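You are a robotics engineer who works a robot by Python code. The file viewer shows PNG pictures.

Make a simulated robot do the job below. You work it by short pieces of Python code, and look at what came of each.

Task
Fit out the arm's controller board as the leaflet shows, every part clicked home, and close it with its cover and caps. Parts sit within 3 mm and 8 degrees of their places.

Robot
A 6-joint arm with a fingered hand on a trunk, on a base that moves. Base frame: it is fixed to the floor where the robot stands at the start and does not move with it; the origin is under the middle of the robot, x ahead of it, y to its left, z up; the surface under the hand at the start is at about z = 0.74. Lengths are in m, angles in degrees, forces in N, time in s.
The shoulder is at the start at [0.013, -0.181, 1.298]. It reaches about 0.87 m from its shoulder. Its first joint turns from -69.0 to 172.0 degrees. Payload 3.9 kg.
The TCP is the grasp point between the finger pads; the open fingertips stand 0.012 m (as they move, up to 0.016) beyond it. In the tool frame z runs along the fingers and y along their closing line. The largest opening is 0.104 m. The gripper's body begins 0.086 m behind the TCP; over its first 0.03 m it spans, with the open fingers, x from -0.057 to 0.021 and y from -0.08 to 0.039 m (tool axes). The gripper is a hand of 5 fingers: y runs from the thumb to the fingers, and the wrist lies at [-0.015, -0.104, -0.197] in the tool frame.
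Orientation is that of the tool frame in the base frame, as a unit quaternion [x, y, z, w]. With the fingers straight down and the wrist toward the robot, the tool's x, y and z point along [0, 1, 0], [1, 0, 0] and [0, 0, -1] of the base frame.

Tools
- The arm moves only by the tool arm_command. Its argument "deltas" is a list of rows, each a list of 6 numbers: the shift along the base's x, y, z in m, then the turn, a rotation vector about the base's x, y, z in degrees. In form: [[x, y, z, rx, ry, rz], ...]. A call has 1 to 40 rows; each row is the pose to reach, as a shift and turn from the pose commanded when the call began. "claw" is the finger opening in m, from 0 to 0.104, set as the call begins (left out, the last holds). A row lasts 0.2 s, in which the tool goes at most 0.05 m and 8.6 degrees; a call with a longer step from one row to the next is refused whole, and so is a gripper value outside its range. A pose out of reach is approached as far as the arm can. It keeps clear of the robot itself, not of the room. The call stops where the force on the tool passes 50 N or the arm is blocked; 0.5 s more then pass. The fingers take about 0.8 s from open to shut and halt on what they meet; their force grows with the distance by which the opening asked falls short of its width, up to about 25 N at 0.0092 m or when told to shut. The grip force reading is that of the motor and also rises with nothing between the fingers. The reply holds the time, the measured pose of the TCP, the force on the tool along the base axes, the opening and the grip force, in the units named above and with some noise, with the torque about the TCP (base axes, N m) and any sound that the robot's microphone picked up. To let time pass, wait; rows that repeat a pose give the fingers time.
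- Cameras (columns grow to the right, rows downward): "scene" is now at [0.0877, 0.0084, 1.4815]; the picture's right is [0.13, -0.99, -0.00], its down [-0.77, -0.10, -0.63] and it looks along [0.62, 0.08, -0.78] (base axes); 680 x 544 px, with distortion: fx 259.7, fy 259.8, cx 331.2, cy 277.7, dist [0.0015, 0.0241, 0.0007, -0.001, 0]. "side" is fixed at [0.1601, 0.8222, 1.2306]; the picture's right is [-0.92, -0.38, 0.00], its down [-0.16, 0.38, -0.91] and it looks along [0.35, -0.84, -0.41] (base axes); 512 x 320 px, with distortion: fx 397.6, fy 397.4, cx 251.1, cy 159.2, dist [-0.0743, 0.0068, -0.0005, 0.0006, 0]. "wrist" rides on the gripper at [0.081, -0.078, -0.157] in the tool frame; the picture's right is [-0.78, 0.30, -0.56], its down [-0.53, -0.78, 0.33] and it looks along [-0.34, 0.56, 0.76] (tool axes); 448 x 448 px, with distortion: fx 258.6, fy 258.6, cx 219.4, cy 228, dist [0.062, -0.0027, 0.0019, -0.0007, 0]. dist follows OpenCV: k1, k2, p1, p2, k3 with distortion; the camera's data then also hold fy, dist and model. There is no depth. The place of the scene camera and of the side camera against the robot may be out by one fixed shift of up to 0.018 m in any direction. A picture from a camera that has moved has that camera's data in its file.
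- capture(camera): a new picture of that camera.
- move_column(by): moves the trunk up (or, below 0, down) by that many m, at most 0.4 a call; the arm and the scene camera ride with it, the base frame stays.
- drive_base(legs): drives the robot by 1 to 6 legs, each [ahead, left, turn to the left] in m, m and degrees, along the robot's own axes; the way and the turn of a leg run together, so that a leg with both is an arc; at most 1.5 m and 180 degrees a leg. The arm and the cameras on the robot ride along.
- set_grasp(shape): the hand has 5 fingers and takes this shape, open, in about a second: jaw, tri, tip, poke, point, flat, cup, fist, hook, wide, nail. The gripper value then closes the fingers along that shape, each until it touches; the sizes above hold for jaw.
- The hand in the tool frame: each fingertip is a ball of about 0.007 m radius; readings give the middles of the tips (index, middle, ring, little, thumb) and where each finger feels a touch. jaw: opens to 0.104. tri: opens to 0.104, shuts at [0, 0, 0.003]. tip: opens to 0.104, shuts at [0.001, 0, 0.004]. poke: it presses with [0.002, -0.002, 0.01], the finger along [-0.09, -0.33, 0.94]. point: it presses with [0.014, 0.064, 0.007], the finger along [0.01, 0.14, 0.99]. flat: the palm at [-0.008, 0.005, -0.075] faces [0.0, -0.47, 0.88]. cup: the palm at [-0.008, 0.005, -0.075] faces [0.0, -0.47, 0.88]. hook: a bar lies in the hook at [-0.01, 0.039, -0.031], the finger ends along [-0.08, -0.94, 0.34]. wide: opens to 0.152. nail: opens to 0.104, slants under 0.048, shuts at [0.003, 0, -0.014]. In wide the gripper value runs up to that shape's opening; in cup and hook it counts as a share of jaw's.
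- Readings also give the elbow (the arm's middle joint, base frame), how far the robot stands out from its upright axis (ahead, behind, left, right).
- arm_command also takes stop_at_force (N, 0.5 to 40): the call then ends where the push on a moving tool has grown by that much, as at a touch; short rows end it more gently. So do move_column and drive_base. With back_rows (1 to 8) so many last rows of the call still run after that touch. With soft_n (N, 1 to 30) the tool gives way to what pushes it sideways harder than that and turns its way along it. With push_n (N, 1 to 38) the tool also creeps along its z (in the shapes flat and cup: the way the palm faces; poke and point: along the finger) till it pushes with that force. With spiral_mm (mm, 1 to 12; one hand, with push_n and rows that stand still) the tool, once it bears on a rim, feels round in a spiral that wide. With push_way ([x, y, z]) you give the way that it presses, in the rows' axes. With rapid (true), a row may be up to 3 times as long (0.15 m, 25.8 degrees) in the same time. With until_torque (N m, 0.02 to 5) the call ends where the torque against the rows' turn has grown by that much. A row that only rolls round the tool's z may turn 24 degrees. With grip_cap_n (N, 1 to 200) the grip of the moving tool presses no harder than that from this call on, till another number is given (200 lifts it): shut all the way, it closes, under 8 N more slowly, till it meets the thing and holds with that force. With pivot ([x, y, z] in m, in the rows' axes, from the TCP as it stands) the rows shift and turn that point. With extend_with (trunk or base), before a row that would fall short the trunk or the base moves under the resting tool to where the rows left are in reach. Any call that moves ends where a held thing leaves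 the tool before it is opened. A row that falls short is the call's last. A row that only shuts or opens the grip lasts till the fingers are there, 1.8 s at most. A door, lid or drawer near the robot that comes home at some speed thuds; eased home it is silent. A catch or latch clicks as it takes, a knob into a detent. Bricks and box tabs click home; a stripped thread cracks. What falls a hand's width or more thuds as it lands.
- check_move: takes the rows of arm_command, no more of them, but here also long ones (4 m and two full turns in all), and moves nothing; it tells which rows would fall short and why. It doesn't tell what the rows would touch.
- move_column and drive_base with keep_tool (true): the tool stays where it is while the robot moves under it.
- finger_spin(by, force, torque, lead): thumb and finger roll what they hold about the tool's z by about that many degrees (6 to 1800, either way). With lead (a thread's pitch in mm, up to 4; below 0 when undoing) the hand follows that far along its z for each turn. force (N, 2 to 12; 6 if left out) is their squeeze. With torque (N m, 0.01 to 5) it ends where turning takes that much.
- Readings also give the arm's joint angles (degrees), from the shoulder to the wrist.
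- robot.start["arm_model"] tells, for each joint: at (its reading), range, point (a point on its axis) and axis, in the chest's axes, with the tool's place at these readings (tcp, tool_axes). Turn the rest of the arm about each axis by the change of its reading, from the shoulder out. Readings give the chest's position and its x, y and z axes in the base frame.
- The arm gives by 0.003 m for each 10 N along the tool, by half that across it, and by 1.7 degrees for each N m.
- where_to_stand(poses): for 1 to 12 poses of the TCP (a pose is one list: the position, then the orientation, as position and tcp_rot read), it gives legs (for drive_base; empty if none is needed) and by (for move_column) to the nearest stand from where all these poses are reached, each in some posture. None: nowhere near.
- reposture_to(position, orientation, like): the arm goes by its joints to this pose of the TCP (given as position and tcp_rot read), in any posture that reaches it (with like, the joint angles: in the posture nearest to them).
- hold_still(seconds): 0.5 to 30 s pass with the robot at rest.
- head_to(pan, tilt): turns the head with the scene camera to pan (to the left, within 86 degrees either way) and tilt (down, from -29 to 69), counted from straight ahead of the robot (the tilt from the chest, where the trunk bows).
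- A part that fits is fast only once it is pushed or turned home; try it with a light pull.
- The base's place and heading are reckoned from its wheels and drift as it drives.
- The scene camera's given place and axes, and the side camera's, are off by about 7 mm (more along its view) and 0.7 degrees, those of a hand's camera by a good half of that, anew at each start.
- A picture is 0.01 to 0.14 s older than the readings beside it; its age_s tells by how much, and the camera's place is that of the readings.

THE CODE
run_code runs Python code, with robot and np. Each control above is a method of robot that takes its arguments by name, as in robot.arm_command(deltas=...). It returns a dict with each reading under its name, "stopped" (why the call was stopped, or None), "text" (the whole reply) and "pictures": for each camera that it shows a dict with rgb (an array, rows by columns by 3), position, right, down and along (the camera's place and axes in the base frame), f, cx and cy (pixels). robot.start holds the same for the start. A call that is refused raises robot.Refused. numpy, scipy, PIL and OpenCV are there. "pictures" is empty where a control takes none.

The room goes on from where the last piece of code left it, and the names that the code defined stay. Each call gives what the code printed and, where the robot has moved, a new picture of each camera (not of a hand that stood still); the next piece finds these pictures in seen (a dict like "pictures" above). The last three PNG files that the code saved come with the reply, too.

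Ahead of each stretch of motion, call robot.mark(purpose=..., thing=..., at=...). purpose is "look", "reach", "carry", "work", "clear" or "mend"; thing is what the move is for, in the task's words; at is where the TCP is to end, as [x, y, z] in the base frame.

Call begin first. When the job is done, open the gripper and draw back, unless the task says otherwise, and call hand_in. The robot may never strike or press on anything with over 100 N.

Request:
begin()

```text
The code runs in /workdir/runs/start0.
t: 0.0
position: [0.4919, -0.2644, 0.9392]
tcp_rot: [0.707, 0.707, 0.0, -0.001]
force: [0.1, 1.0, -0.3]
wrist_torque: [0.01, -0.01, 0.04]
finger_gap: 0.1037
gripper_force: 0.0
shape: jaw
fingertips: [[0.0066, 0.0583, 0.0033], [-0.0117, 0.059, 0.0047], [-0.0281, 0.059, -0.0004], [-0.0432, 0.0568, -0.0194], [0.0003, -0.0593, 0.002]]
joint angles: [14.2, 8.0, 0.0, 111.7, 7.2, -88.1, 2.9]
elbow: [0.1184, -0.2256, 0.9846]
trunk travel left (down, up): [-0.4, 0.057]
robot x, y, heading: [0.0002, -0.0008, -0.0]
stands out: [0.567, 0.284, 0.284, 0.327]
chest position: [-0.0274, -0.0033, 1.2974]
chest axes: [[0.9999, 0.0, -0.0104], [0.0, 1.0, 0.0023], [0.0104, -0.0023, 0.9999]]
head pan, tilt: [7.3, 50.6]
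at 0 s; pictures: scene, wrist, side
```

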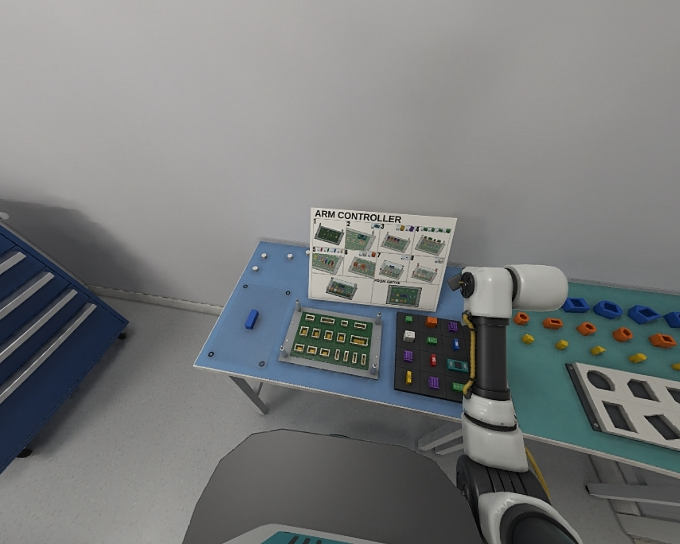

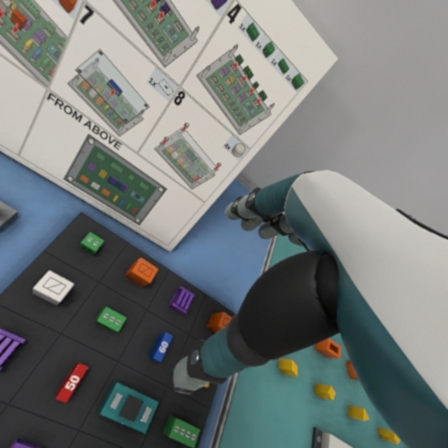

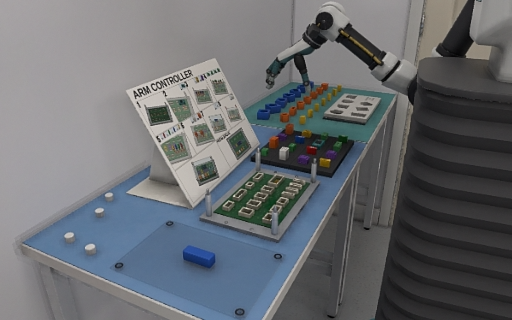

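```python
import os, cv2
from PIL import Image
print(os.getcwd(), os.listdir('.'))
print(robot.start.keys())
P=robot.start['pictures']
for k,v in P.items():
    print(k,{a:(b if a!='rgb' else b.shape) for a,b in v.items()})
print(robot.start['arm_model'])
def crop(img,x0,y0,x1,y1,s,name):
    c=img[y0:y1,x0:x1]
    c=cv2.resize(c,None,fx=s,fy=s,interpolation=cv2.INTER_CUBIC)
    Image.fromarray(c).save(name)
crop(P['scene']['rgb'],295,195,475,320,6,'a.png')
crop(P['scene']['rgb'],190,240,480,410,4,'b.png')
crop(P['wrist']['rgb'],0,0,448,448,2.5,'c.png')
```

```text
/workdir/runs/start0 ['now.json', '.link', '.new', '.mark', '.shown', 'printed.txt', 'pics']
dict_keys(['stopped', 'text', 't', 'position', 'tcp_rot', 'force', 'wrist_torque', 'finger_gap', 'gripper_force', 'shape', 'fingertips', 'joint angles', 'elbow', 'trunk travel left (down, up)', 'robot x, y, heading', 'stands out', 'chest position', 'chest axes', 'head pan, tilt', 'pictures', 'arm_model'])
scene {'position': array([0.0877, 0.0084, 1.4815]), 'right': array([ 0.1276, -0.9918, -0.0036]), 'down': array([-0.7733, -0.0972, -0.6266]), 'along': array([ 0.6211,  0.0827, -0.7794]), 'f': 259.7, 'cx': 331.2, 'cy': 277.7, 'fy': 259.8, 'dist': array([ 0.0015,  0.0241,  0.0007, -0.001 ,  0.    ]), 'model': 'radial', 'age_s': 0.029, 'rgb': (544, 680, 3)}
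wrist {'position': array([ 0.4143, -0.1834,  1.0965]), 'right': array([ 0.2963, -0.7765,  0.556 ]), 'down': array([-0.7771, -0.5345, -0.3323]), 'along': array([ 0.5553, -0.3336, -0.7618]), 'f': 258.6, 'cx': 219.4, 'cy': 228.0, 'fy': 258.6, 'dist': array([ 0.062 , -0.0027,  0.0019, -0.0007,  0.    ]), 'model': 'radial', 'age_s': 0.029, 'rgb': (448, 448, 3)}
side {'position': array([0.1601, 0.8222, 1.2306]), 'right': array([-0.9245, -0.3811,  0.    ]), 'down': array([-0.1561,  0.3787, -0.9123]), 'along': array([ 0.3476, -0.8434, -0.4096]), 'f': 397.6, 'cx': 251.1, 'cy': 159.2, 'fy': 397.4, 'dist': array([-0.0743,  0.0068, -0.0005,  0.0006,  0.    ]), 'model': 'radial', 'age_s': 0.083, 'rgb': (320, 512, 3)}
{'at': [14.19, 7.97, 0.0, 111.66, 7.23, -88.11, 2.92], 'range': [[-66.0, 170.0], [-23.0, 147.0], [0.0, 0.0], [2.0, 144.0], [-164.0, 164.0], [-115.0, 115.0], [-172.0, 172.0]], 'point': [[0.0391, -0.1086, 0.0013], [0.0391, -0.1783, 0.0015], [0.0632, -0.1923, -0.0938], [0.1486, -0.2249, -0.3088], [0.2447, -0.2237, -0.2762], [0.4143, -0.2745, -0.154], [0.4478, -0.2747, -0.1976]], 'axis': [[0.0, -1.0, 0.0023], [-0.9693, -0.0005, -0.2458], [0.0, 0.0, 0.0], [-0.0341, -0.99, 0.1367], [0.8111, 0.0525, 0.5826], [0.0397, -0.9986, 0.0348], [0.61, -0.0034, -0.7924]], 'slides': [False, False, False, False, False, False, False], 'tcp': [0.5208, -0.2604, -0.3502], 'tool_axes': [[0.0007, 1.0, -0.0037], [0.9999, -0.0007, 0.0103], [0.0103, -0.0037, -0.9999]]}
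at 0 s; pictures: a.png, b.png, c.png
```

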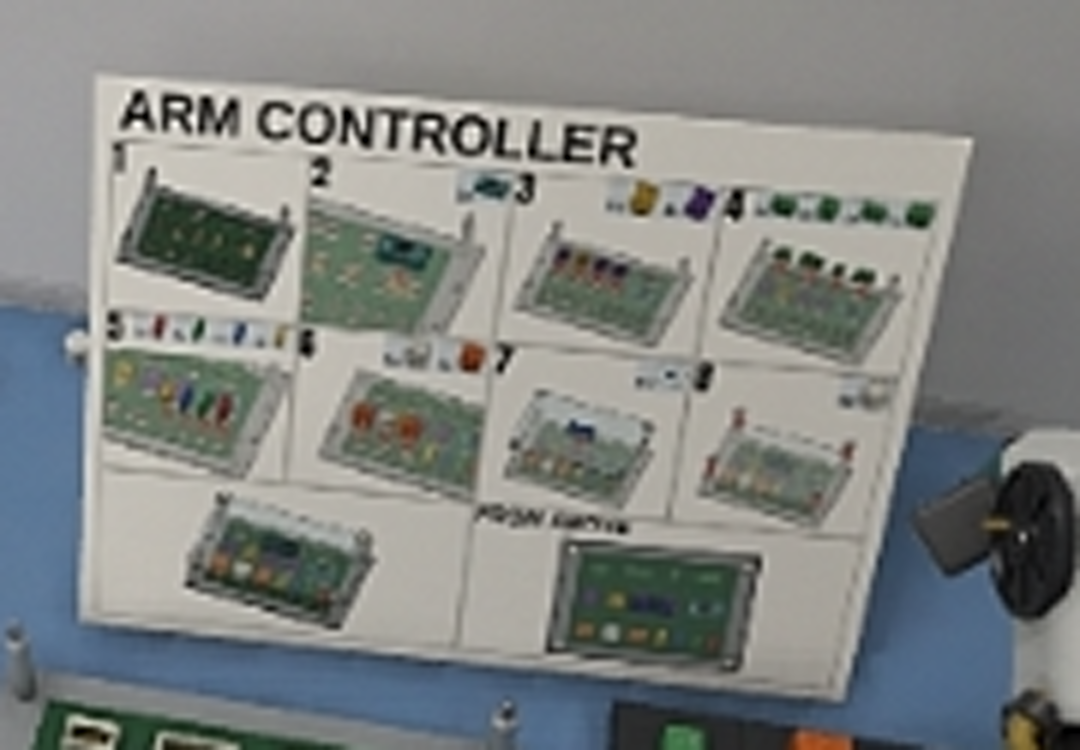

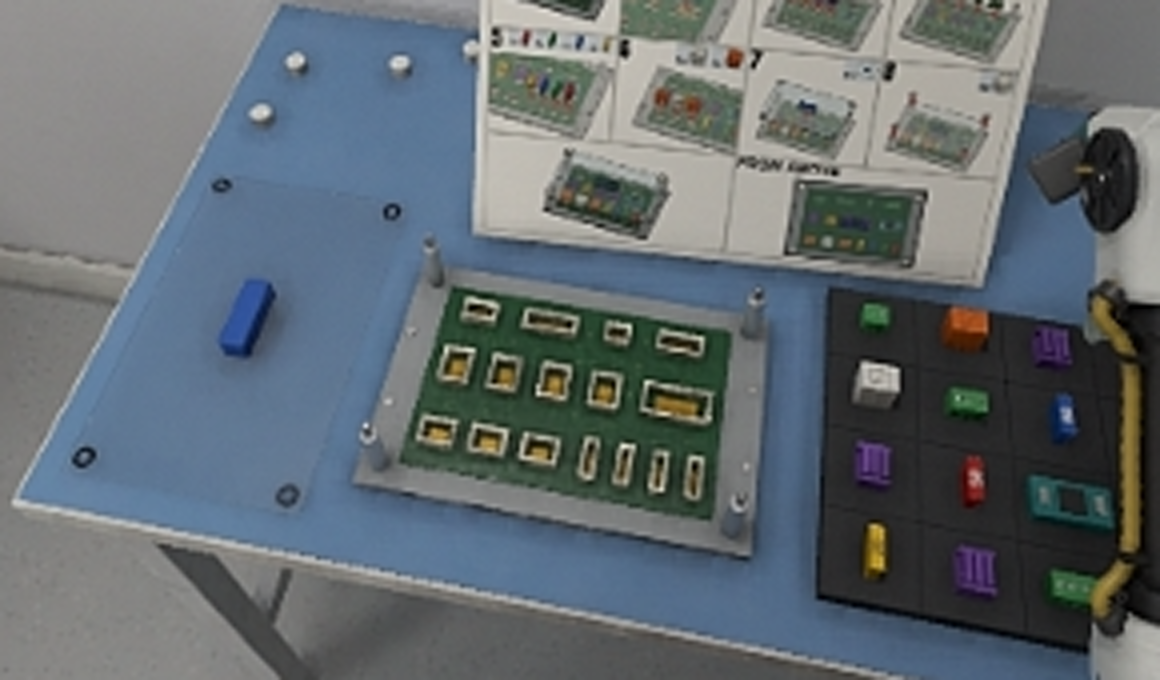

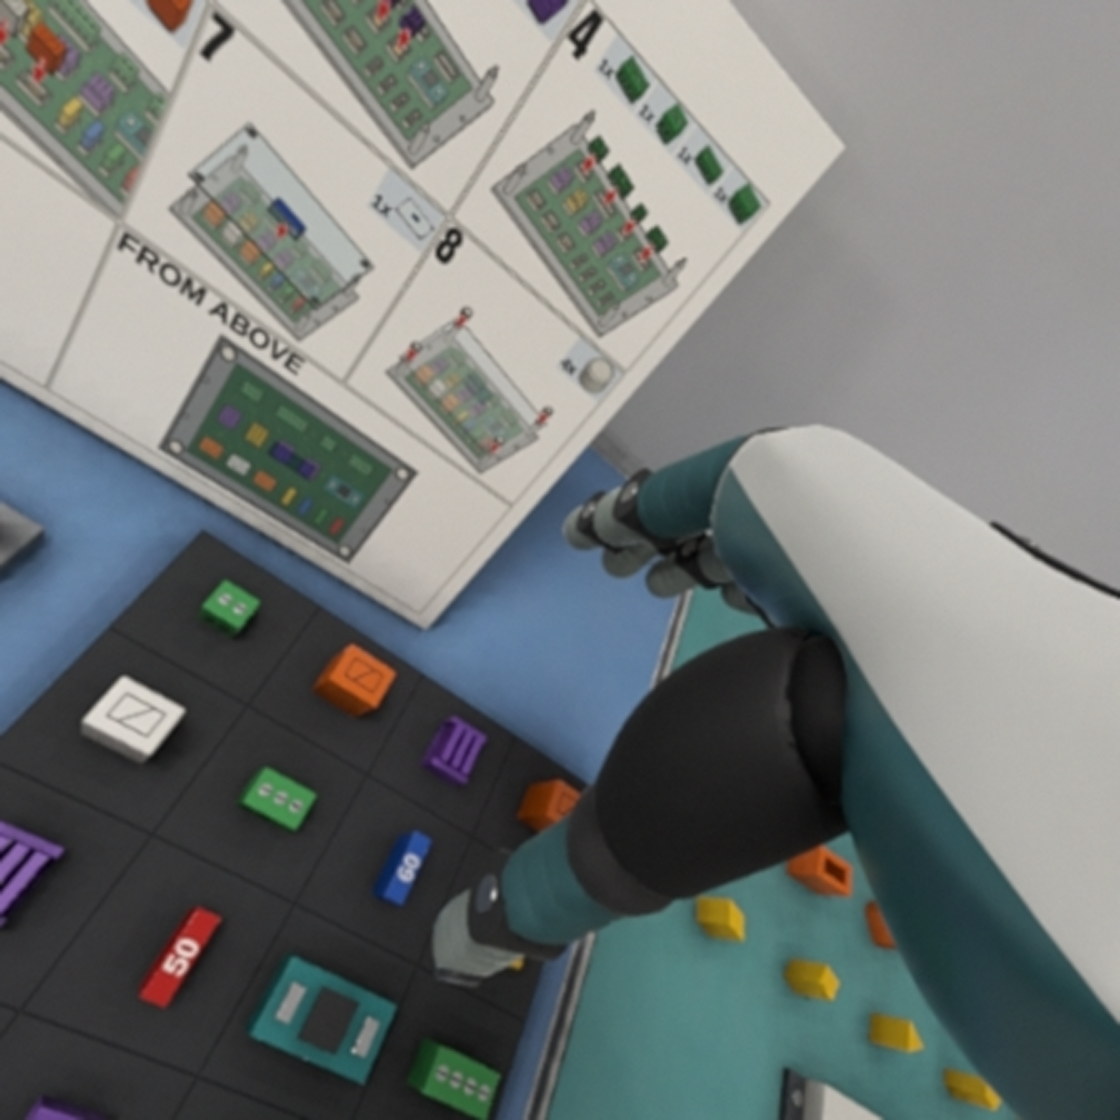

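```python
print(robot.start['text'])
import inspect
print([m for m in dir(robot) if not m.startswith('_')])
r=robot.capture(camera='side')
print(r.keys(), r['text'])
def avg(cam,n=8):
    L=[]
    for i in range(n):
        r=robot.capture(camera=cam); p=r['pictures'][cam]; L.append(p['rgb'].astype(np.float32))
    q=dict(p); q['rgb']=np.clip(np.mean(L,0)+0.5,0,255).astype(np.uint8); q['sd']=np.std(L,0).mean(); q['t']=r.get('t')
    return q
S0=avg('side'); C0=avg('scene'); W0=avg('wrist')
print(S0['sd'],C0['sd'],W0['sd'],W0['t'])
crop(S0['rgb'],120,50,370,250,5,'a.png')
crop(S0['rgb'],10,150,330,320,4,'b.png')
crop(C0['rgb'],270,290,480,405,6,'c.png')
```

```text
t: 0.0
position: [0.4919, -0.2644, 0.9392]
tcp_rot: [0.707, 0.707, 0.0, -0.001]
force: [0.1, 1.0, -0.3]
wrist_torque: [0.01, -0.01, 0.04]
finger_gap: 0.1037
gripper_force: 0.0
shape: jaw
fingertips: [[0.0066, 0.0583, 0.0033], [-0.0117, 0.059, 0.0047], [-0.0281, 0.059, -0.0004], [-0.0432, 0.0568, -0.0194], [0.0003, -0.0593, 0.002]]
joint angles: [14.2, 8.0, 0.0, 111.7, 7.2, -88.1, 2.9]
elbow: [0.1184, -0.2256, 0.9846]
trunk travel left (down, up): [-0.4, 0.057]
robot x, y, heading: [0.0002, -0.0008, -0.0]
stands out: [0.567, 0.284, 0.284, 0.327]
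chest position: [-0.0274, -0.0033, 1.2974]
chest axes: [[0.9999, 0.0, -0.0104], [0.0, 1.0, 0.0023], [0.0104, -0.0023, 0.9999]]
head pan, tilt: [7.3, 50.6]
['Refused', 'start']
dict_keys(['stopped', 'text', 'taken', 'pictures']) taken
0.6909707 0.6908215 4.137345 None
at 0 s; pictures: a.png, b.png, c.png
```

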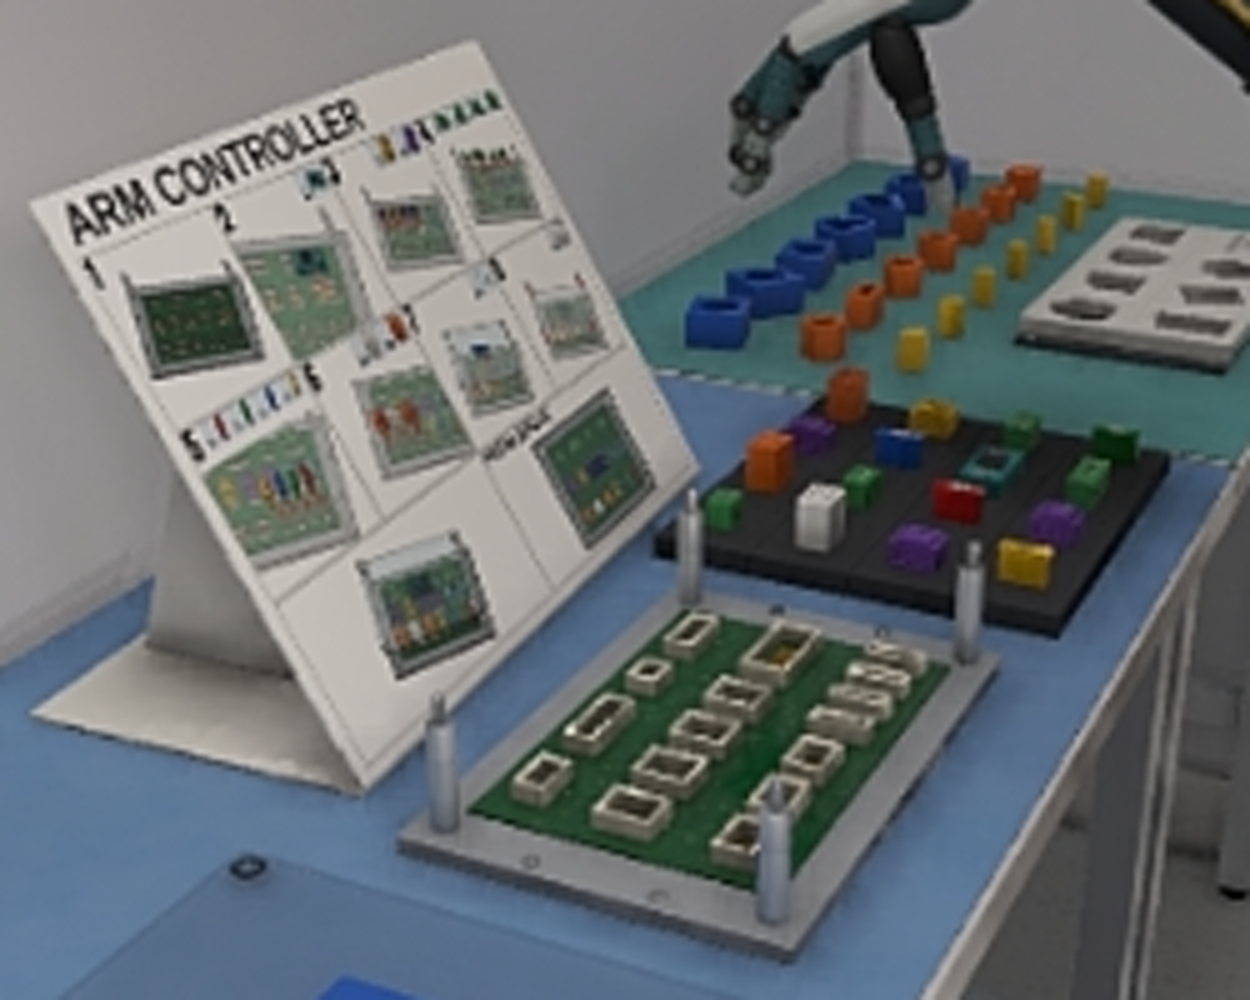

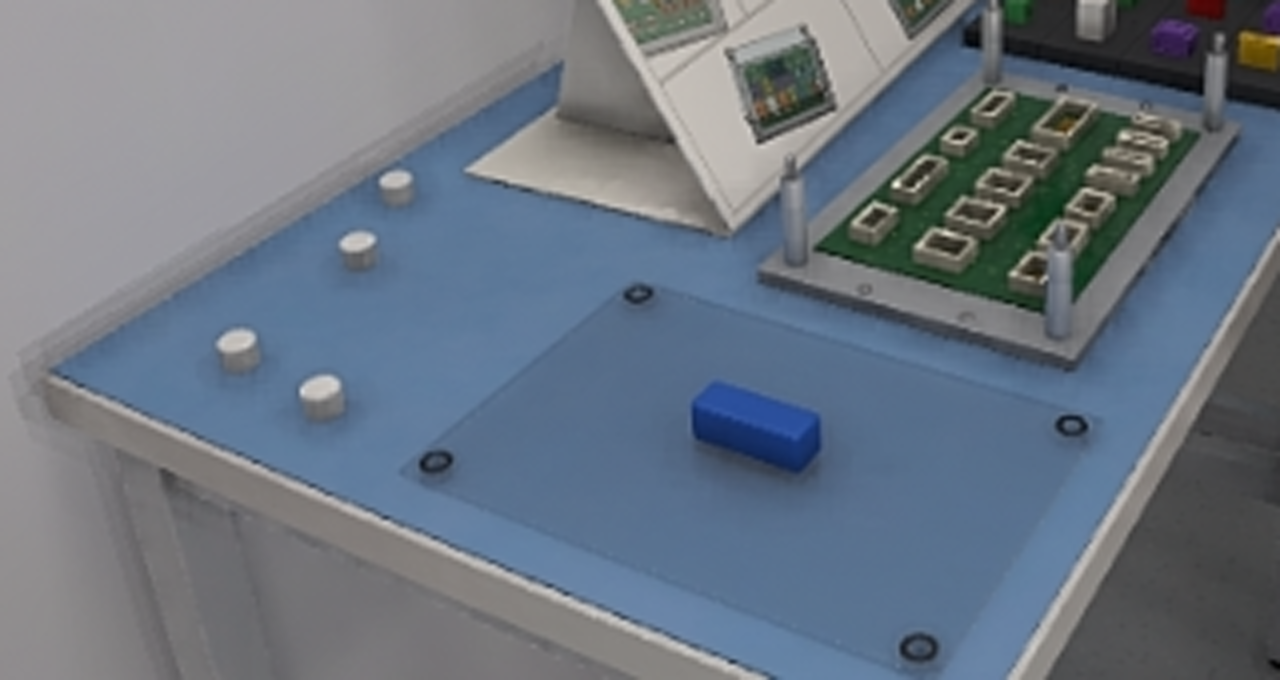

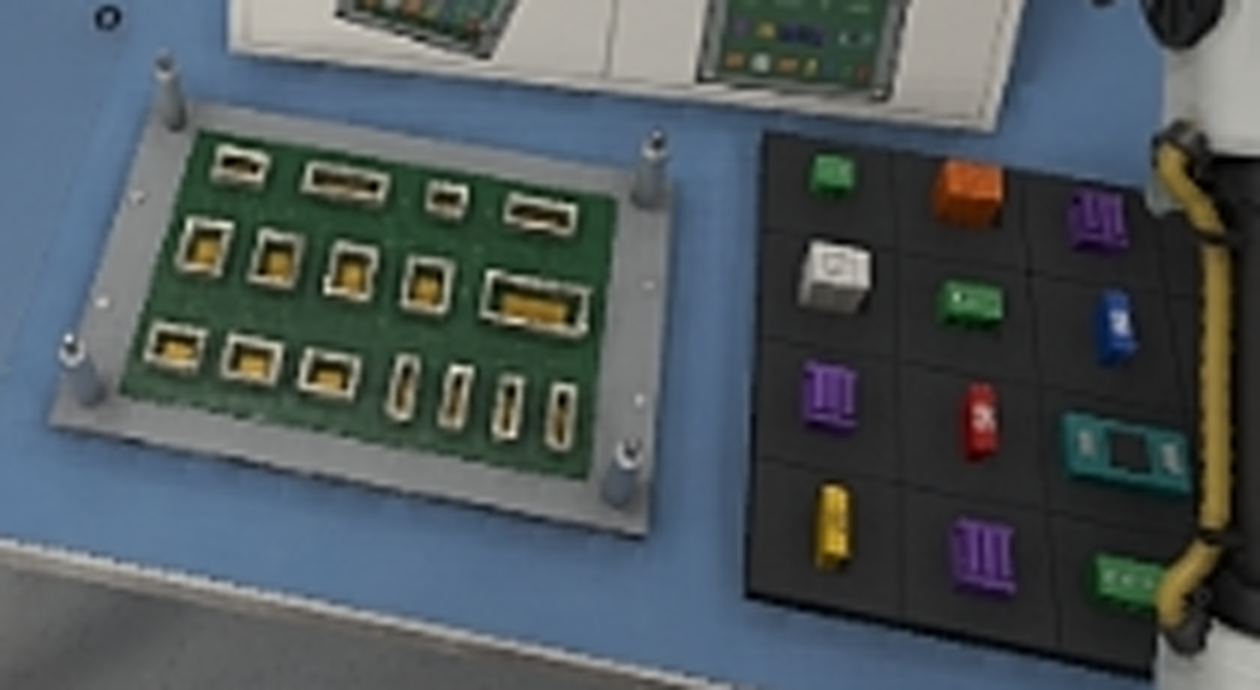

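```python
from scipy.spatial.transform import Rotation as Rot
from scipy.optimize import least_squares
np.set_printoptions(precision=4,suppress=True,linewidth=160)
def camR(c):
    M=np.array([c['right'],c['down'],c['along']],float)
    U,_,Vt=np.linalg.svd(M); return U@Vt
def Kd(c): return np.array([[c['f'],0,c['cx']],[0,c['fy'],c['cy']],[0,0,1.]]),np.array(c['dist'],float)
def proj(c,X):
    X=np.asarray(X,float); sh=X.shape; X=X.reshape(-1,3)
    Y=(X-c['position'])@camR(c).T
    x=Y[:,0]/Y[:,2]; y=Y[:,1]/Y[:,2]; k1,k2,p1,p2,k3=c['dist']; r2=x*x+y*y
    g=1+k1*r2+k2*r2**2+k3*r2**3
    u=x*g+2*p1*x*y+p2*(r2+2*x*x); v=y*g+p1*(r2+2*y*y)+2*p2*x*y
    return np.stack([c['f']*u+c['cx'],c['fy']*v+c['cy']],-1).reshape(sh[:-1]+(2,))
def ray(c,uv):
    K,d=Kd(c); uv=np.asarray(uv,float).reshape(-1,1,2)
    n=cv2.undistortPointsIter(uv,K,d,None,None,(3,50,1e-10)).reshape(-1,2)
    D=np.c_[n,np.ones(len(n))]@camR(c); return D/np.linalg.norm(D,axis=1)[:,None]
def onz(c,uv,z):
    D=ray(c,uv); t=(z-c['position'][2])/D[:,2]; return np.squeeze(c['position']+D*t[:,None])
def tri(obs):
    A=np.zeros((3,3)); b=np.zeros(3)
    for c,uv in obs:
        d=ray(c,uv)[0]; M=np.eye(3)-np.outer(d,d); A+=M; b+=M@c['position']
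    X=np.linalg.solve(A,b); return X,[np.round(proj(c,X)-np.array(uv),1) for c,uv in obs]
def unc(x,y,x0,y0,s): return ((x+0.5)/s-0.5+x0,(y+0.5)/s-0.5+y0)
sc=lambda x,y:unc(x,y,270,290,6); sa=lambda x,y:unc(x,y,120,50,5); sb=lambda x,y:unc(x,y,10,150,4); sc4=lambda x,y:unc(x,y,190,240,4); w25=lambda x,y:unc(x,y,0,0,2.5)
pts={'postFL':(sc(165,60),sa(437,694)),'postFR':(sc(657,135),sa(693,491)),'postNL':(sc(68,338),sa(778,786)),'postNR':(sc(633,441),sa(975,543)),
'plateNL':(sc(50,422),sa(795,947)),'plateNR':(sc(648,531),sa(998,657)),
's3':(sc(240,163),sa(542,771)),'s5':(sc(346,180),sa(599,716)),'s2':(sc(447,198),sa(649,671)),'s4':(sc(541,213),sa(692,629)),
'd1':(sc(206,246),sa(632,802)),'d4':(sc(429,285),sa(739,692)),'mcu':(sc(537,303),sa(779,649)),
'cvFL':(sc4(221,185),sb(436,461)),'cvFR':(sc4(392,212),sb(638,293)),'cvNL':(sc4(84,457),sb(919,647)),'cvNR':(sc4(288,495),sb(1072,425)),
'cap1':(sc4(260,112),sb(321,386)),'cap2':(sc4(295,60),sb(238,340)),'cap3':(sc4(400,63),sb(357,241)),
'white':(sc(838,260),sa(821,492)),'red':(sc(983,415),sa(958,487)),'yel':(sc(832,519),sa(1026,547)),'mcuP':(sc(1128,450),sa(993,457)),'handle':(sc4(247,310),sb(760,408))}
for k,(a,b) in pts.items():
    print(k,*tri([(C0,a),(S0,b)]))
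for k,a,w in [('white',sc(838,260),w25(134,713)),('red',sc(983,415),w25(180,956)),('mcuP',sc(1128,450),w25(327,1017)),('g2',sc(832,168),w25(232,603)),('or',sc(972,178),w25(360,675))]:
    print(k,*tri([(C0,a),(W0,w)]), tri([(S0,pts[k][1]),(W0,w)]) if k in pts else '')
```

```text
postFL [0.5222 0.1719 0.8258] [array([-0. , -2.6]), array([3. , 2.2])]
postFR [ 0.5055 -0.0771  0.8274] [array([-0., -2.]), array([1.8, 1.2])]
postNL [0.3677 0.1827 0.8245] [array([ 0.2, -2. ]), array([2.3, 1.3])]
postNR [ 0.3517 -0.0691  0.8276] [array([ 0.1, -2.3]), array([2.1, 1.1])]
plateNL [0.3528 0.1973 0.7613] [array([ 0.3, -2.2]), array([2.7, 1.5])]
plateNR [ 0.3385 -0.0849  0.7591] [array([ 0.1, -2.4]), array([2.2, 1. ])]
s3 [0.4952 0.1315 0.7737] [array([ 0.1, -1.9]), array([2.2, 1.5])]
s5 [0.4923 0.0753 0.7735] [array([ 0., -2.]), array([2.1, 1.4])]
s2 [0.4889 0.0223 0.7724] [array([ 0., -2.]), array([2. , 1.3])]
s4 [ 0.4854 -0.0261  0.7739] [array([ 0. , -1.9]), array([1.9, 1.2])]
d1 [0.4471 0.14   0.7733] [array([ 0.1, -2.3]), array([2.6, 1.6])]
d4 [0.4398 0.0264 0.7728] [array([ 0.1, -2.2]), array([2.3, 1.4])]
mcu [ 0.438  -0.0273  0.771 ] [array([ 0. , -2.2]), array([2.2, 1.3])]
cvFL [0.5986 0.3824 0.7568] [array([-0. , -1.7]), array([2.6, 2. ])]
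cvFR [0.5895 0.227  0.7565] [array([-0. , -1.9]), array([2.4, 1.8])]
cvNL [0.349  0.3974 0.7556] [array([ 0.5, -2.4]), array([3.7, 2.1])]
cvNR [0.3393 0.2419 0.7559] [array([ 0.4, -2.3]), array([2.9, 1.5])]
cap1 [0.6764 0.3699 0.7673] [array([-0.1, -1.6]), array([2.4, 2. ])]
cap2 [0.7435 0.3571 0.7673] [array([-0.2, -1.4]), array([2.1, 1.7])]
cap3 [0.7541 0.2573 0.7663] [array([-0.2, -1.6]), array([2.1, 1.8])]
white [ 0.4639 -0.1682  0.7989] [array([-0. , -1.9]), array([1.6, 1. ])]
red [ 0.4001 -0.2321  0.7878] [array([-0.1, -2.2]), array([1.8, 0.9])]
yel [ 0.3436 -0.1608  0.7889] [array([-0. , -2.4]), array([2., 1.])]
mcuP [ 0.3942 -0.2963  0.7838] [array([-0.2, -2.4]), array([1.8, 0.9])]
handle [0.4686 0.3105 0.7765] [array([ 0.1, -1.6]), array([2.3, 1.5])]
white [ 0.4695 -0.1734  0.7773] [array([-0., -0.]), array([0.1, 0.1])] (array([ 0.4681, -0.1735,  0.7988]), [array([0.8, 0.2]), array([ 1. , -2.4])])
red [ 0.4012 -0.2381  0.7705] [array([0.2, 0.1]), array([-0.4, -0.4])] (array([ 0.4039, -0.2349,  0.7891]), [array([ 0.8, -0. ]), array([ 0.9, -3. ])])
mcuP [ 0.3973 -0.3065  0.7611] [array([0.4, 0. ]), array([-0.8, -0.4])] (array([ 0.3994, -0.2981,  0.7856]), [array([ 0.3, -0. ]), array([ 0.2, -1.3])])
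g2 [ 0.5356 -0.1788  0.7557] [array([-0.1, -0.2]), array([0.1, 0.5])] 
or [ 0.5308 -0.2483  0.7675] [array([0.1, 0.1]), array([-0.2, -0.3])]
at 0 s; pictures: none, as the robot has not moved
```

```python
W0=avg('wrist',24)
def ortho(c,x0,x1,y0,y1,z,res,interp=cv2.INTER_CUBIC):
    # up = +x, right = -y
    xs=np.arange(x1,x0,-res); ys=np.arange(y1,y0,-res)
    X,Y=np.meshgrid(xs,ys,indexing='ij'); uv=proj(c,np.stack([X,Y,np.full_like(X,z)],-1)).astype(np.float32)
    return cv2.remap(c['rgb'],uv[...,0],uv[...,1],interp)
def save(a,n): Image.fromarray(a).save(n)
save(ortho(W0,0.30,0.58,-0.43,-0.12,0.77,0.0003),'a.png')
# leaflet plane from the corners
Lc=[tri([(C0,unc(*a,295,195,6)),(W0,w25(*w))])[0] for a,w in [((972,139),(843,148)),((843,699),(428,627))]]
print(Lc)
def quadwarp(img,q,w,h):
    H=cv2.getPerspectiveTransform(np.float32([[0,0],[w,0],[w,h],[0,h]]),np.float32(q))
    return cv2.warpPerspective(img,H,(w,h),flags=cv2.INTER_CUBIC|cv2.WARP_INVERSE_MAP)
save(quadwarp(W0['rgb'],[w25(221,335),w25(418,472),w25(350,562),w25(160,444)],1000,640),'b.png')
crop(W0['rgb'],180,0,330,150,7,'c.png')
q0=[0.7071,0.7071,0,0]
for nm,ps in {'tray+board':[[0.34,-0.38,0.78],[0.54,-0.38,0.78],[0.37,0.15,0.78],[0.5,0.14,0.78],[0.54,-0.17,0.78]],'posts':[[0.52,0.17,0.82],[0.37,0.18,0.82]],'caps':[[0.68,0.37,0.75],[0.745,0.36,0.75],[0.77,0.19,0.75],[0.52,0.17,0.82],[0.37,0.18,0.82],[0.35,-0.07,0.82],[0.505,-0.077,0.82]]}.items():
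    print(nm,robot.where_to_stand(poses=[p+q0 for p in ps])['text'])
```

```text
[array([ 0.7159, -0.2669,  1.0175]), array([ 0.6027, -0.2854,  0.7071])]
tray+board legs: None
by: None
posts legs: [[0.0, 0.0, 60.0]]
by: 0.0
caps legs: None
by: None
at 0 s; pictures: scene, wrist, side, a.png, b.png, c.png
```

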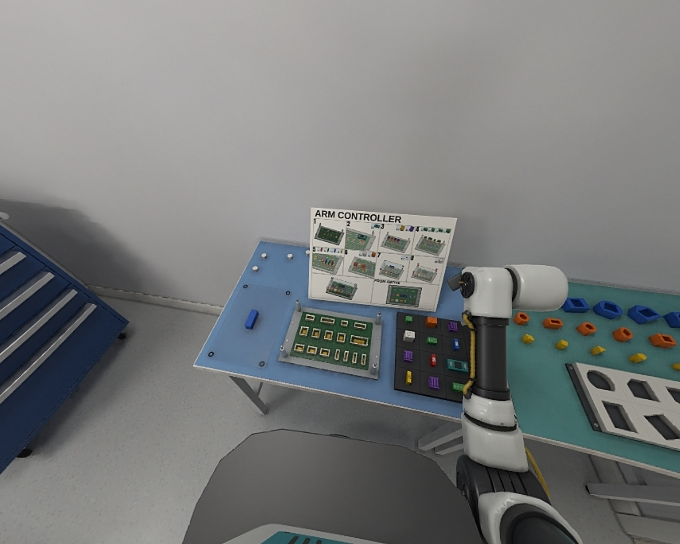

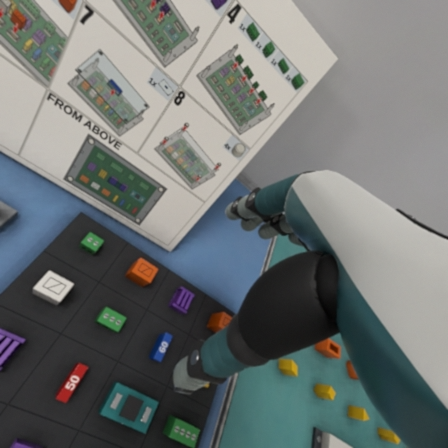

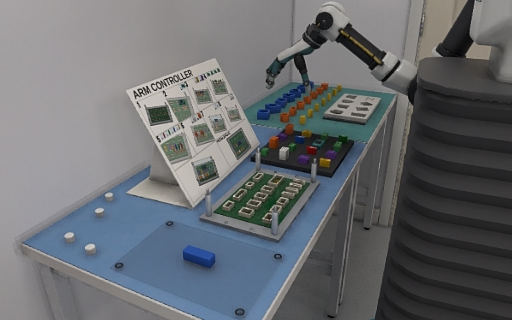

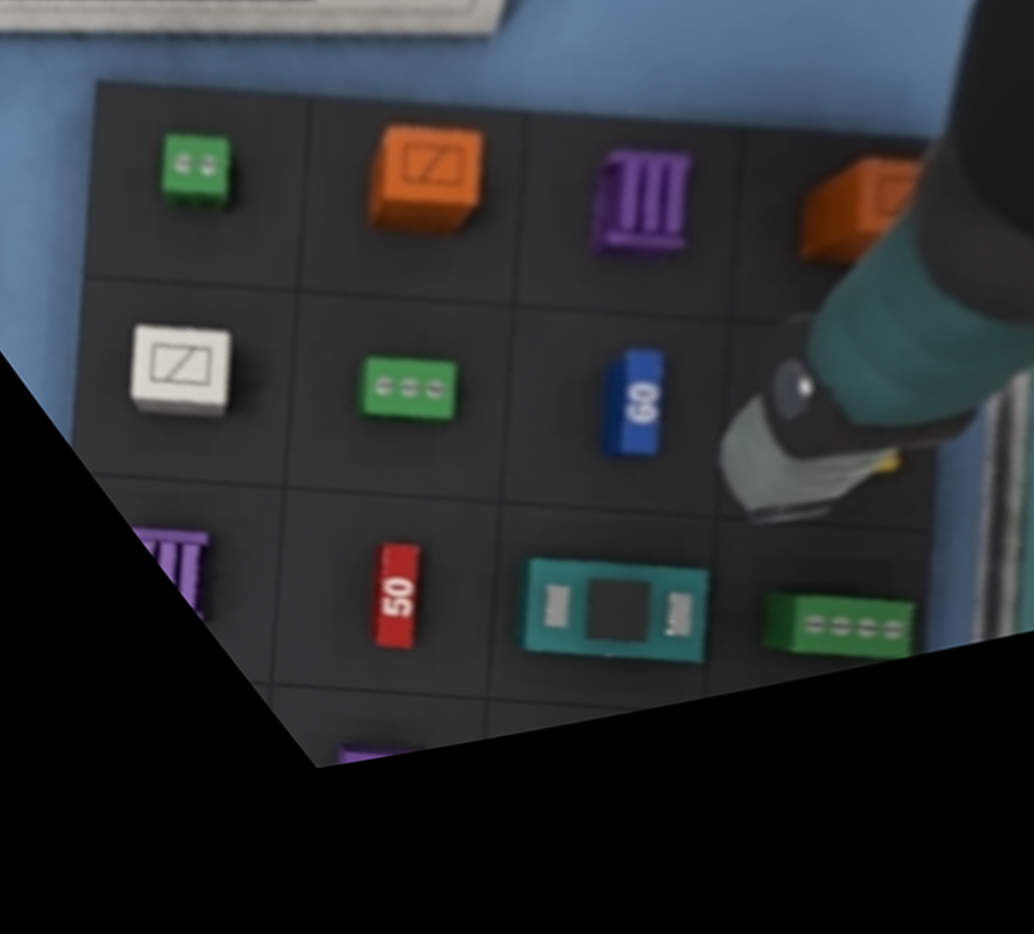

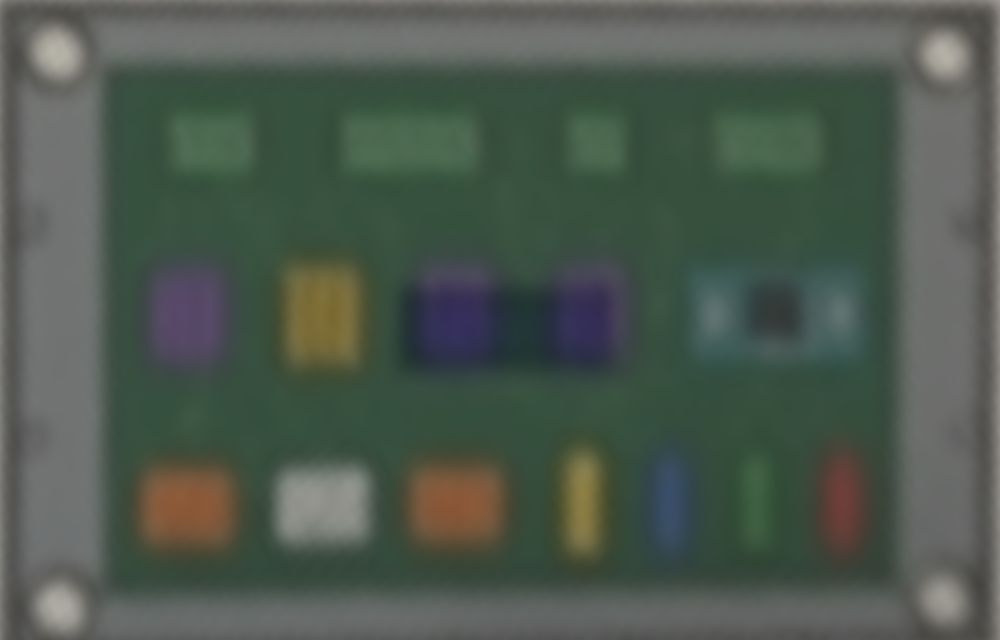

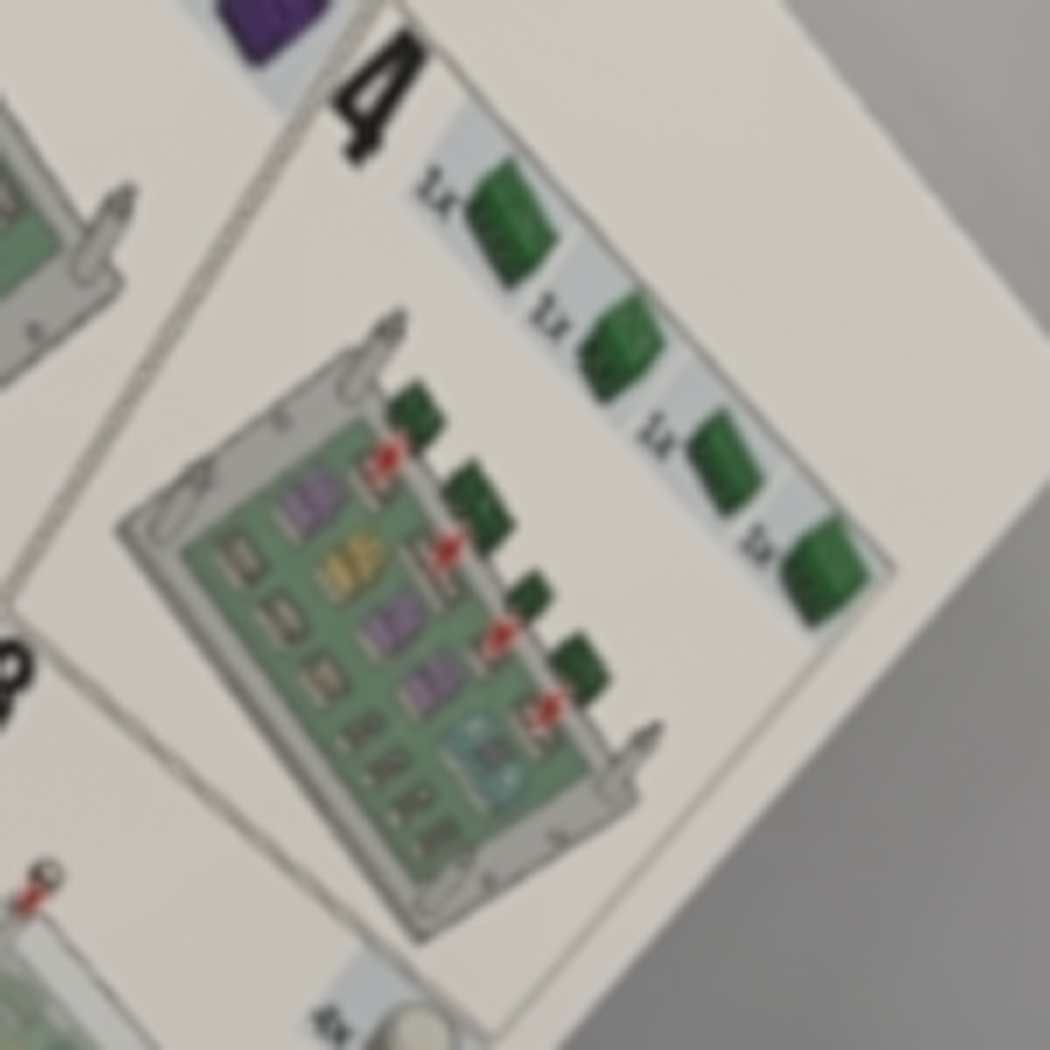

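```python
AM=robot.start['arm_model']
JA=np.array(AM['at']); JR=np.array(AM['range']); JP=np.array(AM['point']); JX=np.array(AM['axis'])
T0R=np.array(AM['tool_axes']).T; T0p=np.array(AM['tcp'])
IDX=[0,1,3,4,5,6]
def fk(q):
    R=np.eye(3); t=np.zeros(3); P=[]
    for i in range(7):
        P.append(R@JP[i]+t)
        if i==2: continue
        Ri=Rot.from_rotvec(JX[i]/np.linalg.norm(JX[i])*np.radians(q[i]-JA[i])).as_matrix()
        ti=JP[i]-Ri@JP[i]; t=R@ti+t; R=R@Ri
    return R@T0p+t,R@T0R,np.array(P)
Rdown=np.array([[0,1,0],[1,0,0],[0,0,-1.]]).T
def Rz(a): return Rot.from_euler('z',a,degrees=True).as_matrix()
def chest(bx,by,bh,dz):
    return Rz(bh)@np.array([-0.0274,-0.0033,1.2974+dz])+[bx,by,0],Rz(bh)@np.array(robot.start['chest axes']).T
def ik(p,R,ch,q0=None):
    cp,cR=ch; pl=cR.T@(np.array(p)-cp); Rl=cR.T@R
    q0=JA.copy() if q0 is None else np.array(q0,float)
    def f(x):
        q=np.zeros(7); q[IDX]=x; a,b,_=fk(q)
        return np.r_[(a-pl)*1000,Rot.from_matrix(b@Rl.T).as_rotvec()*300]
    s=least_squares(f,np.clip(q0[IDX],JR[IDX,0]+.1,JR[IDX,1]-.1),bounds=(JR[IDX,0],JR[IDX,1]),max_nfev=60)
    q=np.zeros(7); q[IDX]=s.x; return q,np.linalg.norm(s.fun)
tg={'tNR':[0.33,-0.37,0.78],'tFR':[0.52,-0.37,0.78],'tFL':[0.535,-0.18,0.78],'tNL':[0.34,-0.18,0.78],'bNL':[0.39,0.14,0.78],'bFL':[0.5,0.13,0.78],'bNR':[0.38,-0.05,0.78]}
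for st in [(0,0,0,0),(0,0.15,0,0),(0,0.22,0,0),(0,0.2,0,-0.1),(0,0.1,20,0),(0,0,30,0)]:
    print(st)
    for k,p in tg.items():
        q,e=ik(p,Rz(-3.5)@Rdown,chest(*st)); print('  ',k,np.round(q,0),round(e,1))
p0=np.array(robot.start['position'])
for k,p in tg.items():
    print(k,robot.check_move(deltas=[list(np.array(p)-p0)+[0,0,-3.5]])['text'])
```

```text
(0, 0, 0, 0)
   tNR [-25.  33.   0. 110.  18. -46.  20.] 0.0
   tFR [ 15.  18.   0.  76.  18. -54.  -1.] 0.0
   tFL [ 15.  -7.   0.  78. -11. -56.   6.] 0.0
   tNL [-18. -13.   0. 114. -11. -58.  -2.] 0.0
   bNL [  7. -23.   0.  73.  -4. -47.  -2.] 185.6
   bFL [  39.  -23.    0.    2. -100.  -19.  102.] 104.0
   bNR [ -8. -23.   0. 100. -16. -55.  -3.] 56.5
(0, 0.15, 0, 0)
   tNR [-27.  55.   0.  93.  47. -28.  11.] 0.0
   tFR [ 27.  32.   0.  50.  42. -47. -23.] 0.0
   tFL [ 17.  13.   0.  75.  12. -55.   0.] 0.0
   tNL [-21.  23.   0. 112.  12. -52.  15.] 0.0
   bNL [ -4. -23.   0.  94. -14. -54.  -3.] 82.7
   bFL [ 14. -23.   0.  72. -26. -51.  12.] 36.4
   bNR [-11.  -8.   0. 109.  -8. -60.   1.] 0.0
(0, 0.22, 0, 0)
   tNR [-20.  59.   0.  79.  72. -28. -13.] 0.0
   tFR [ 45.  36.   0.  19.  53. -42. -47.] 14.2
   tFL [ 19.  21.   0.  69.  23. -52.  -5.] 0.0
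   tNL [-24.  38.   0. 106.  23. -43.  20.] 0.0
   bNL [ -8. -23.   0. 101. -19. -55.  -2.] 31.6
   bFL [  9. -21.   0.  81. -25. -54.   8.] 0.0
   bNR [-12.   8.   0. 109.   3. -59.   7.] 0.0
(0, 0.2, 0, -0.1)
   tNR [-45.  83.   0.  76. -35.  14. 119.] 18.4
   tFR [ 29.  42.   0.  59.  47. -58. -19.] 0.0
   tFL [ 18.  23.   0.  88.  21. -69.   3.] 0.0
   tNL [-35.  61.   0. 124.  20. -46.  48.] 0.0
   bNL [ -2. -23.   0. 115. -13. -77.  -7.] 72.6
   bFL [ 14. -23.   0.  94. -22. -72.   1.] 29.1
   bNR [ -9.   5.   0. 125.   1. -79.   6.] 0.0
(0, 0.1, 20, 0)
   tNR [-66.  73.   0.  81. -78. -15. 172.] 26.4
   tFR [-19.  55.   0.  77.  44. -28.  23.] 0.0
   tFL [ -7.  31.   0.  93.  12. -52.  32.] 0.0
   tNL [-46.  34.   0. 117. -10. -42.  61.] 0.0
   bNL [ -8. -23.   0.  97. -34. -54.  24.] 44.1
   bFL [  6. -18.   0.  83. -36. -57.  31.] 0.0
   bNR [-24.   1.   0. 116. -16. -57.  29.] 0.0
(0, 0, 30, 0)
   tNR [-66.  53.   0.  99. -43. -29. 124.] 36.4
   tFR [-42.  60.   0.  89.   8. -24.  77.] 0.0
   tFL [-13.  27.   0.  99.   0. -57.  47.] 0.0
   tNL [-44.  14.   0. 121. -20. -51.  55.] 0.0
   bNL [ -1. -23.   0.  86. -43. -56.  42.] 59.8
   bFL [ 11. -19.   0.  75. -45. -59.  46.] 0.0
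   bNR [-23. -12.   0. 113. -31. -57.  35.] 0.0
tNR every row is in reach
fingertips at the last pose, as now bent (base frame): [[0.387, -0.367, 0.778], [0.387, -0.384, 0.777], [0.386, -0.401, 0.781], [0.383, -0.416, 0.8], [0.27, -0.366, 0.779]]
tFR every row is in reach
fingertips at the last pose, as now bent (base frame): [[0.577, -0.367, 0.778], [0.577, -0.384, 0.777], [0.576, -0.401, 0.781], [0.573, -0.416, 0.8], [0.46, -0.366, 0.779]]
tFL every row is in reach
fingertips at the last pose, as now bent (base frame): [[0.592, -0.177, 0.778], [0.592, -0.194, 0.777], [0.591, -0.211, 0.781], [0.588, -0.226, 0.8], [0.475, -0.176, 0.779]]
tNL would fall short: row 1 (row 1: the arm would meet the robot's body; short by 0.142 m and 2.0 degrees; the last pose is in reach with the trunk moved by -0.15 m; with extend_with the robot looks for a place from which the rows are in reach)
fingertips at the last pose, as now bent (base frame): [[0.397, -0.177, 0.778], [0.397, -0.194, 0.777], [0.396, -0.211, 0.781], [0.393, -0.226, 0.8], [0.28, -0.176, 0.779]]
bNL would fall short: row 1 (row 1: the arm would meet the robot's body; short by 0.364 m and 3.0 degrees; no clear posture reaches the last pose from here; it does with the base 0.0 m ahead and 0.45 to the left; with extend_with the robot looks for a place from which the rows are in reach)
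fingertips at the last pose, as now bent (base frame): [[0.447, 0.143, 0.778], [0.447, 0.126, 0.777], [0.446, 0.109, 0.781], [0.443, 0.094, 0.8], [0.33, 0.144, 0.779]]
bFL would fall short: row 1 (row 1: the arm would meet the robot's body; short by 0.341 m and 3.0 degrees; no clear posture reaches the last pose from here; it does with the base -0.212 m ahead and 0.212 to the left and the trunk moved by -0.15; with extend_with the robot looks for a place from which the rows are in reach)
fingertips at the last pose, as now bent (base frame): [[0.557, 0.133, 0.778], [0.557, 0.116, 0.777], [0.556, 0.099, 0.781], [0.553, 0.084, 0.8], [0.44, 0.134, 0.779]]
bNR would fall short: row 1 (row 1: the arm would meet the robot's body; short by 0.22 m and 2.0 degrees; no clear posture reaches the last pose from here; it does with the base 0.0 m ahead and 0.2 to the left; it does with the tool turned by [22.0, 20.0, 0.0] degrees about the base axes; with extend_with the robot looks for a place from which the rows are in reach)
fingertips at the last pose, as now bent (base frame): [[0.437, -0.047, 0.778], [0.437, -0.064, 0.777], [0.436, -0.081, 0.781], [0.433, -0.096, 0.8], [0.32, -0.046, 0.779]]
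at 0 s; pictures: scene, wrist, side
```

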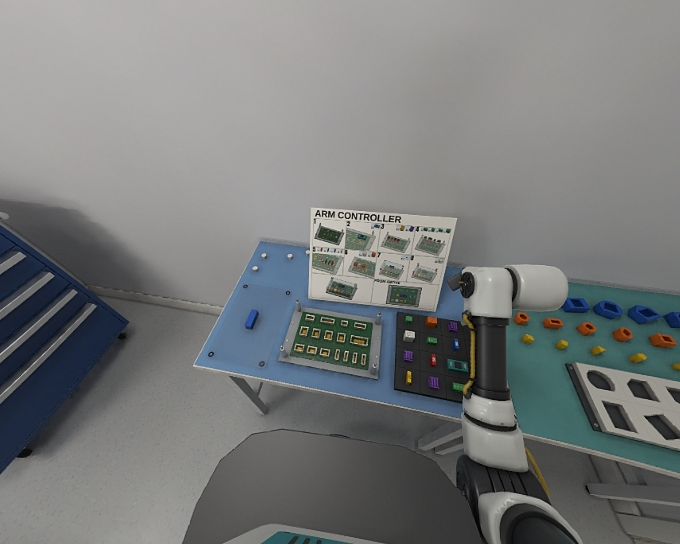

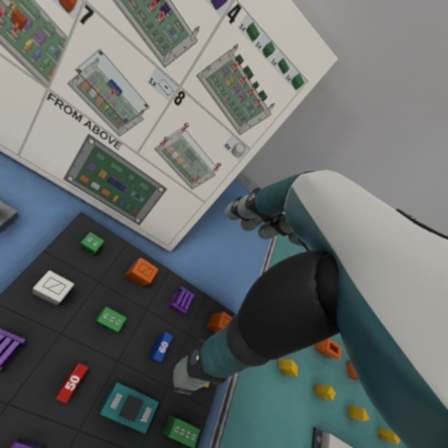

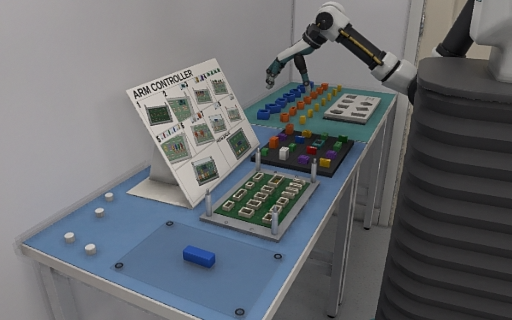

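```python
import time
R0=Rot.from_quat(robot.start['tcp_rot']).as_matrix()
def chk(p,R,pc=None,Rc=None):
    pc=p0 if pc is None else pc; Rc=R0 if Rc is None else Rc
    r=robot.check_move(deltas=[list(np.array(p)-pc)+list(np.degrees(Rot.from_matrix(R@Rc.T).as_rotvec()))])
    return r
t=time.time(); r=chk([0.4,-0.6,0.78],Rdown); print(time.time()-t, {k:v for k,v in r.items() if k!='text'})
t=time.time(); r=chk([0.4,-0.1,0.78],Rdown); print(time.time()-t, {k:v for k,v in r.items() if k!='text'})
def code(r):
    t=r['text']
    if t.startswith('every'): return '.'
    if 'body' in t: return 'B'
    return 'x'
t=time.time()
ys=np.arange(0.1,-0.81,-0.05)
print('     ',' '.join('%3d'%round(y*100) for y in ys))
for x in np.arange(0.65,0.14,-0.05):
    print('%.2f '%x,' '.join('  '+code(chk([x,y,0.78],Rdown)) for y in ys))
    if time.time()-t>100: break
print(time.time()-t)
```

```text
0.23260831832885742 {'stopped': None, 'every row is in reach': '', 'fingertips at the last pose, as now bent (base frame)': [[0.457, -0.593, 0.778], [0.458, -0.61, 0.777], [0.458, -0.627, 0.781], [0.456, -0.642, 0.8], [0.34, -0.599, 0.779]], 'pictures': {}}
0.49742913246154785 {'stopped': None, 'would fall short': "row 1 (row 1: the arm would meet the robot's body; short by 0.166 m and 0.0 degrees; no clear posture reaches the last pose from here; it does with the base 0.071 m ahead and 0.071 to the left and the trunk moved by -0.15; it does with the tool turned by [21.0, -21.0, 0.0] degrees about the base axes; with extend_with the robot looks for a place from which the rows are in reach)", 'fingertips at the last pose, as now bent (base frame)': [[0.457, -0.093, 0.778], [0.458, -0.11, 0.777], [0.458, -0.127, 0.781], [0.456, -0.142, 0.8], [0.34, -0.099, 0.779]], 'pictures': {}}
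       10   5   0  -5 -10 -15 -20 -25 -30 -35 -40 -45 -50 -55 -60 -65 -70 -75 -80
0.65    B   B   B   B   .   .   .   .   .   x   x   x   x   x   x   x   x   x   x
0.60    B   B   B   B   B   .   .   .   .   .   .   .   x   x   x   x   x   x   x
0.55    B   B   B   B   B   B   .   .   .   .   .   .   .   x   x   x   x   x   x
0.50    B   B   B   B   B   B   .   .   .   .   .   .   .   .   x   x   x   x   x
0.45    B   B   B   B   B   B   B   .   .   .   .   .   .   .   .   x   x   x   x
0.40    B   B   B   B   B   B   B   .   .   .   .   .   .   .   .   .   x   x   x
0.35    B   B   B   B   B   B   B   .   .   .   .   .   .   .   .   .   x   x   x
0.30    B   B   B   B   B   B   B   .   .   .   .   .   .   .   .   .   .   x   x
0.25    B   B   B   B   B   B   B   .   .   .   .   .   .   .   x   .   .   x   x
0.20    B   B   B   B   B   B   B   .   .   .   .   x   x   x   x   x   x   x   x
0.15    B   B   B   B   B   B   B   .   .   .   x   x   x   x   x   x   x   x   x
78.68958067893982
at 0 s; pictures: scene, wrist, side
```

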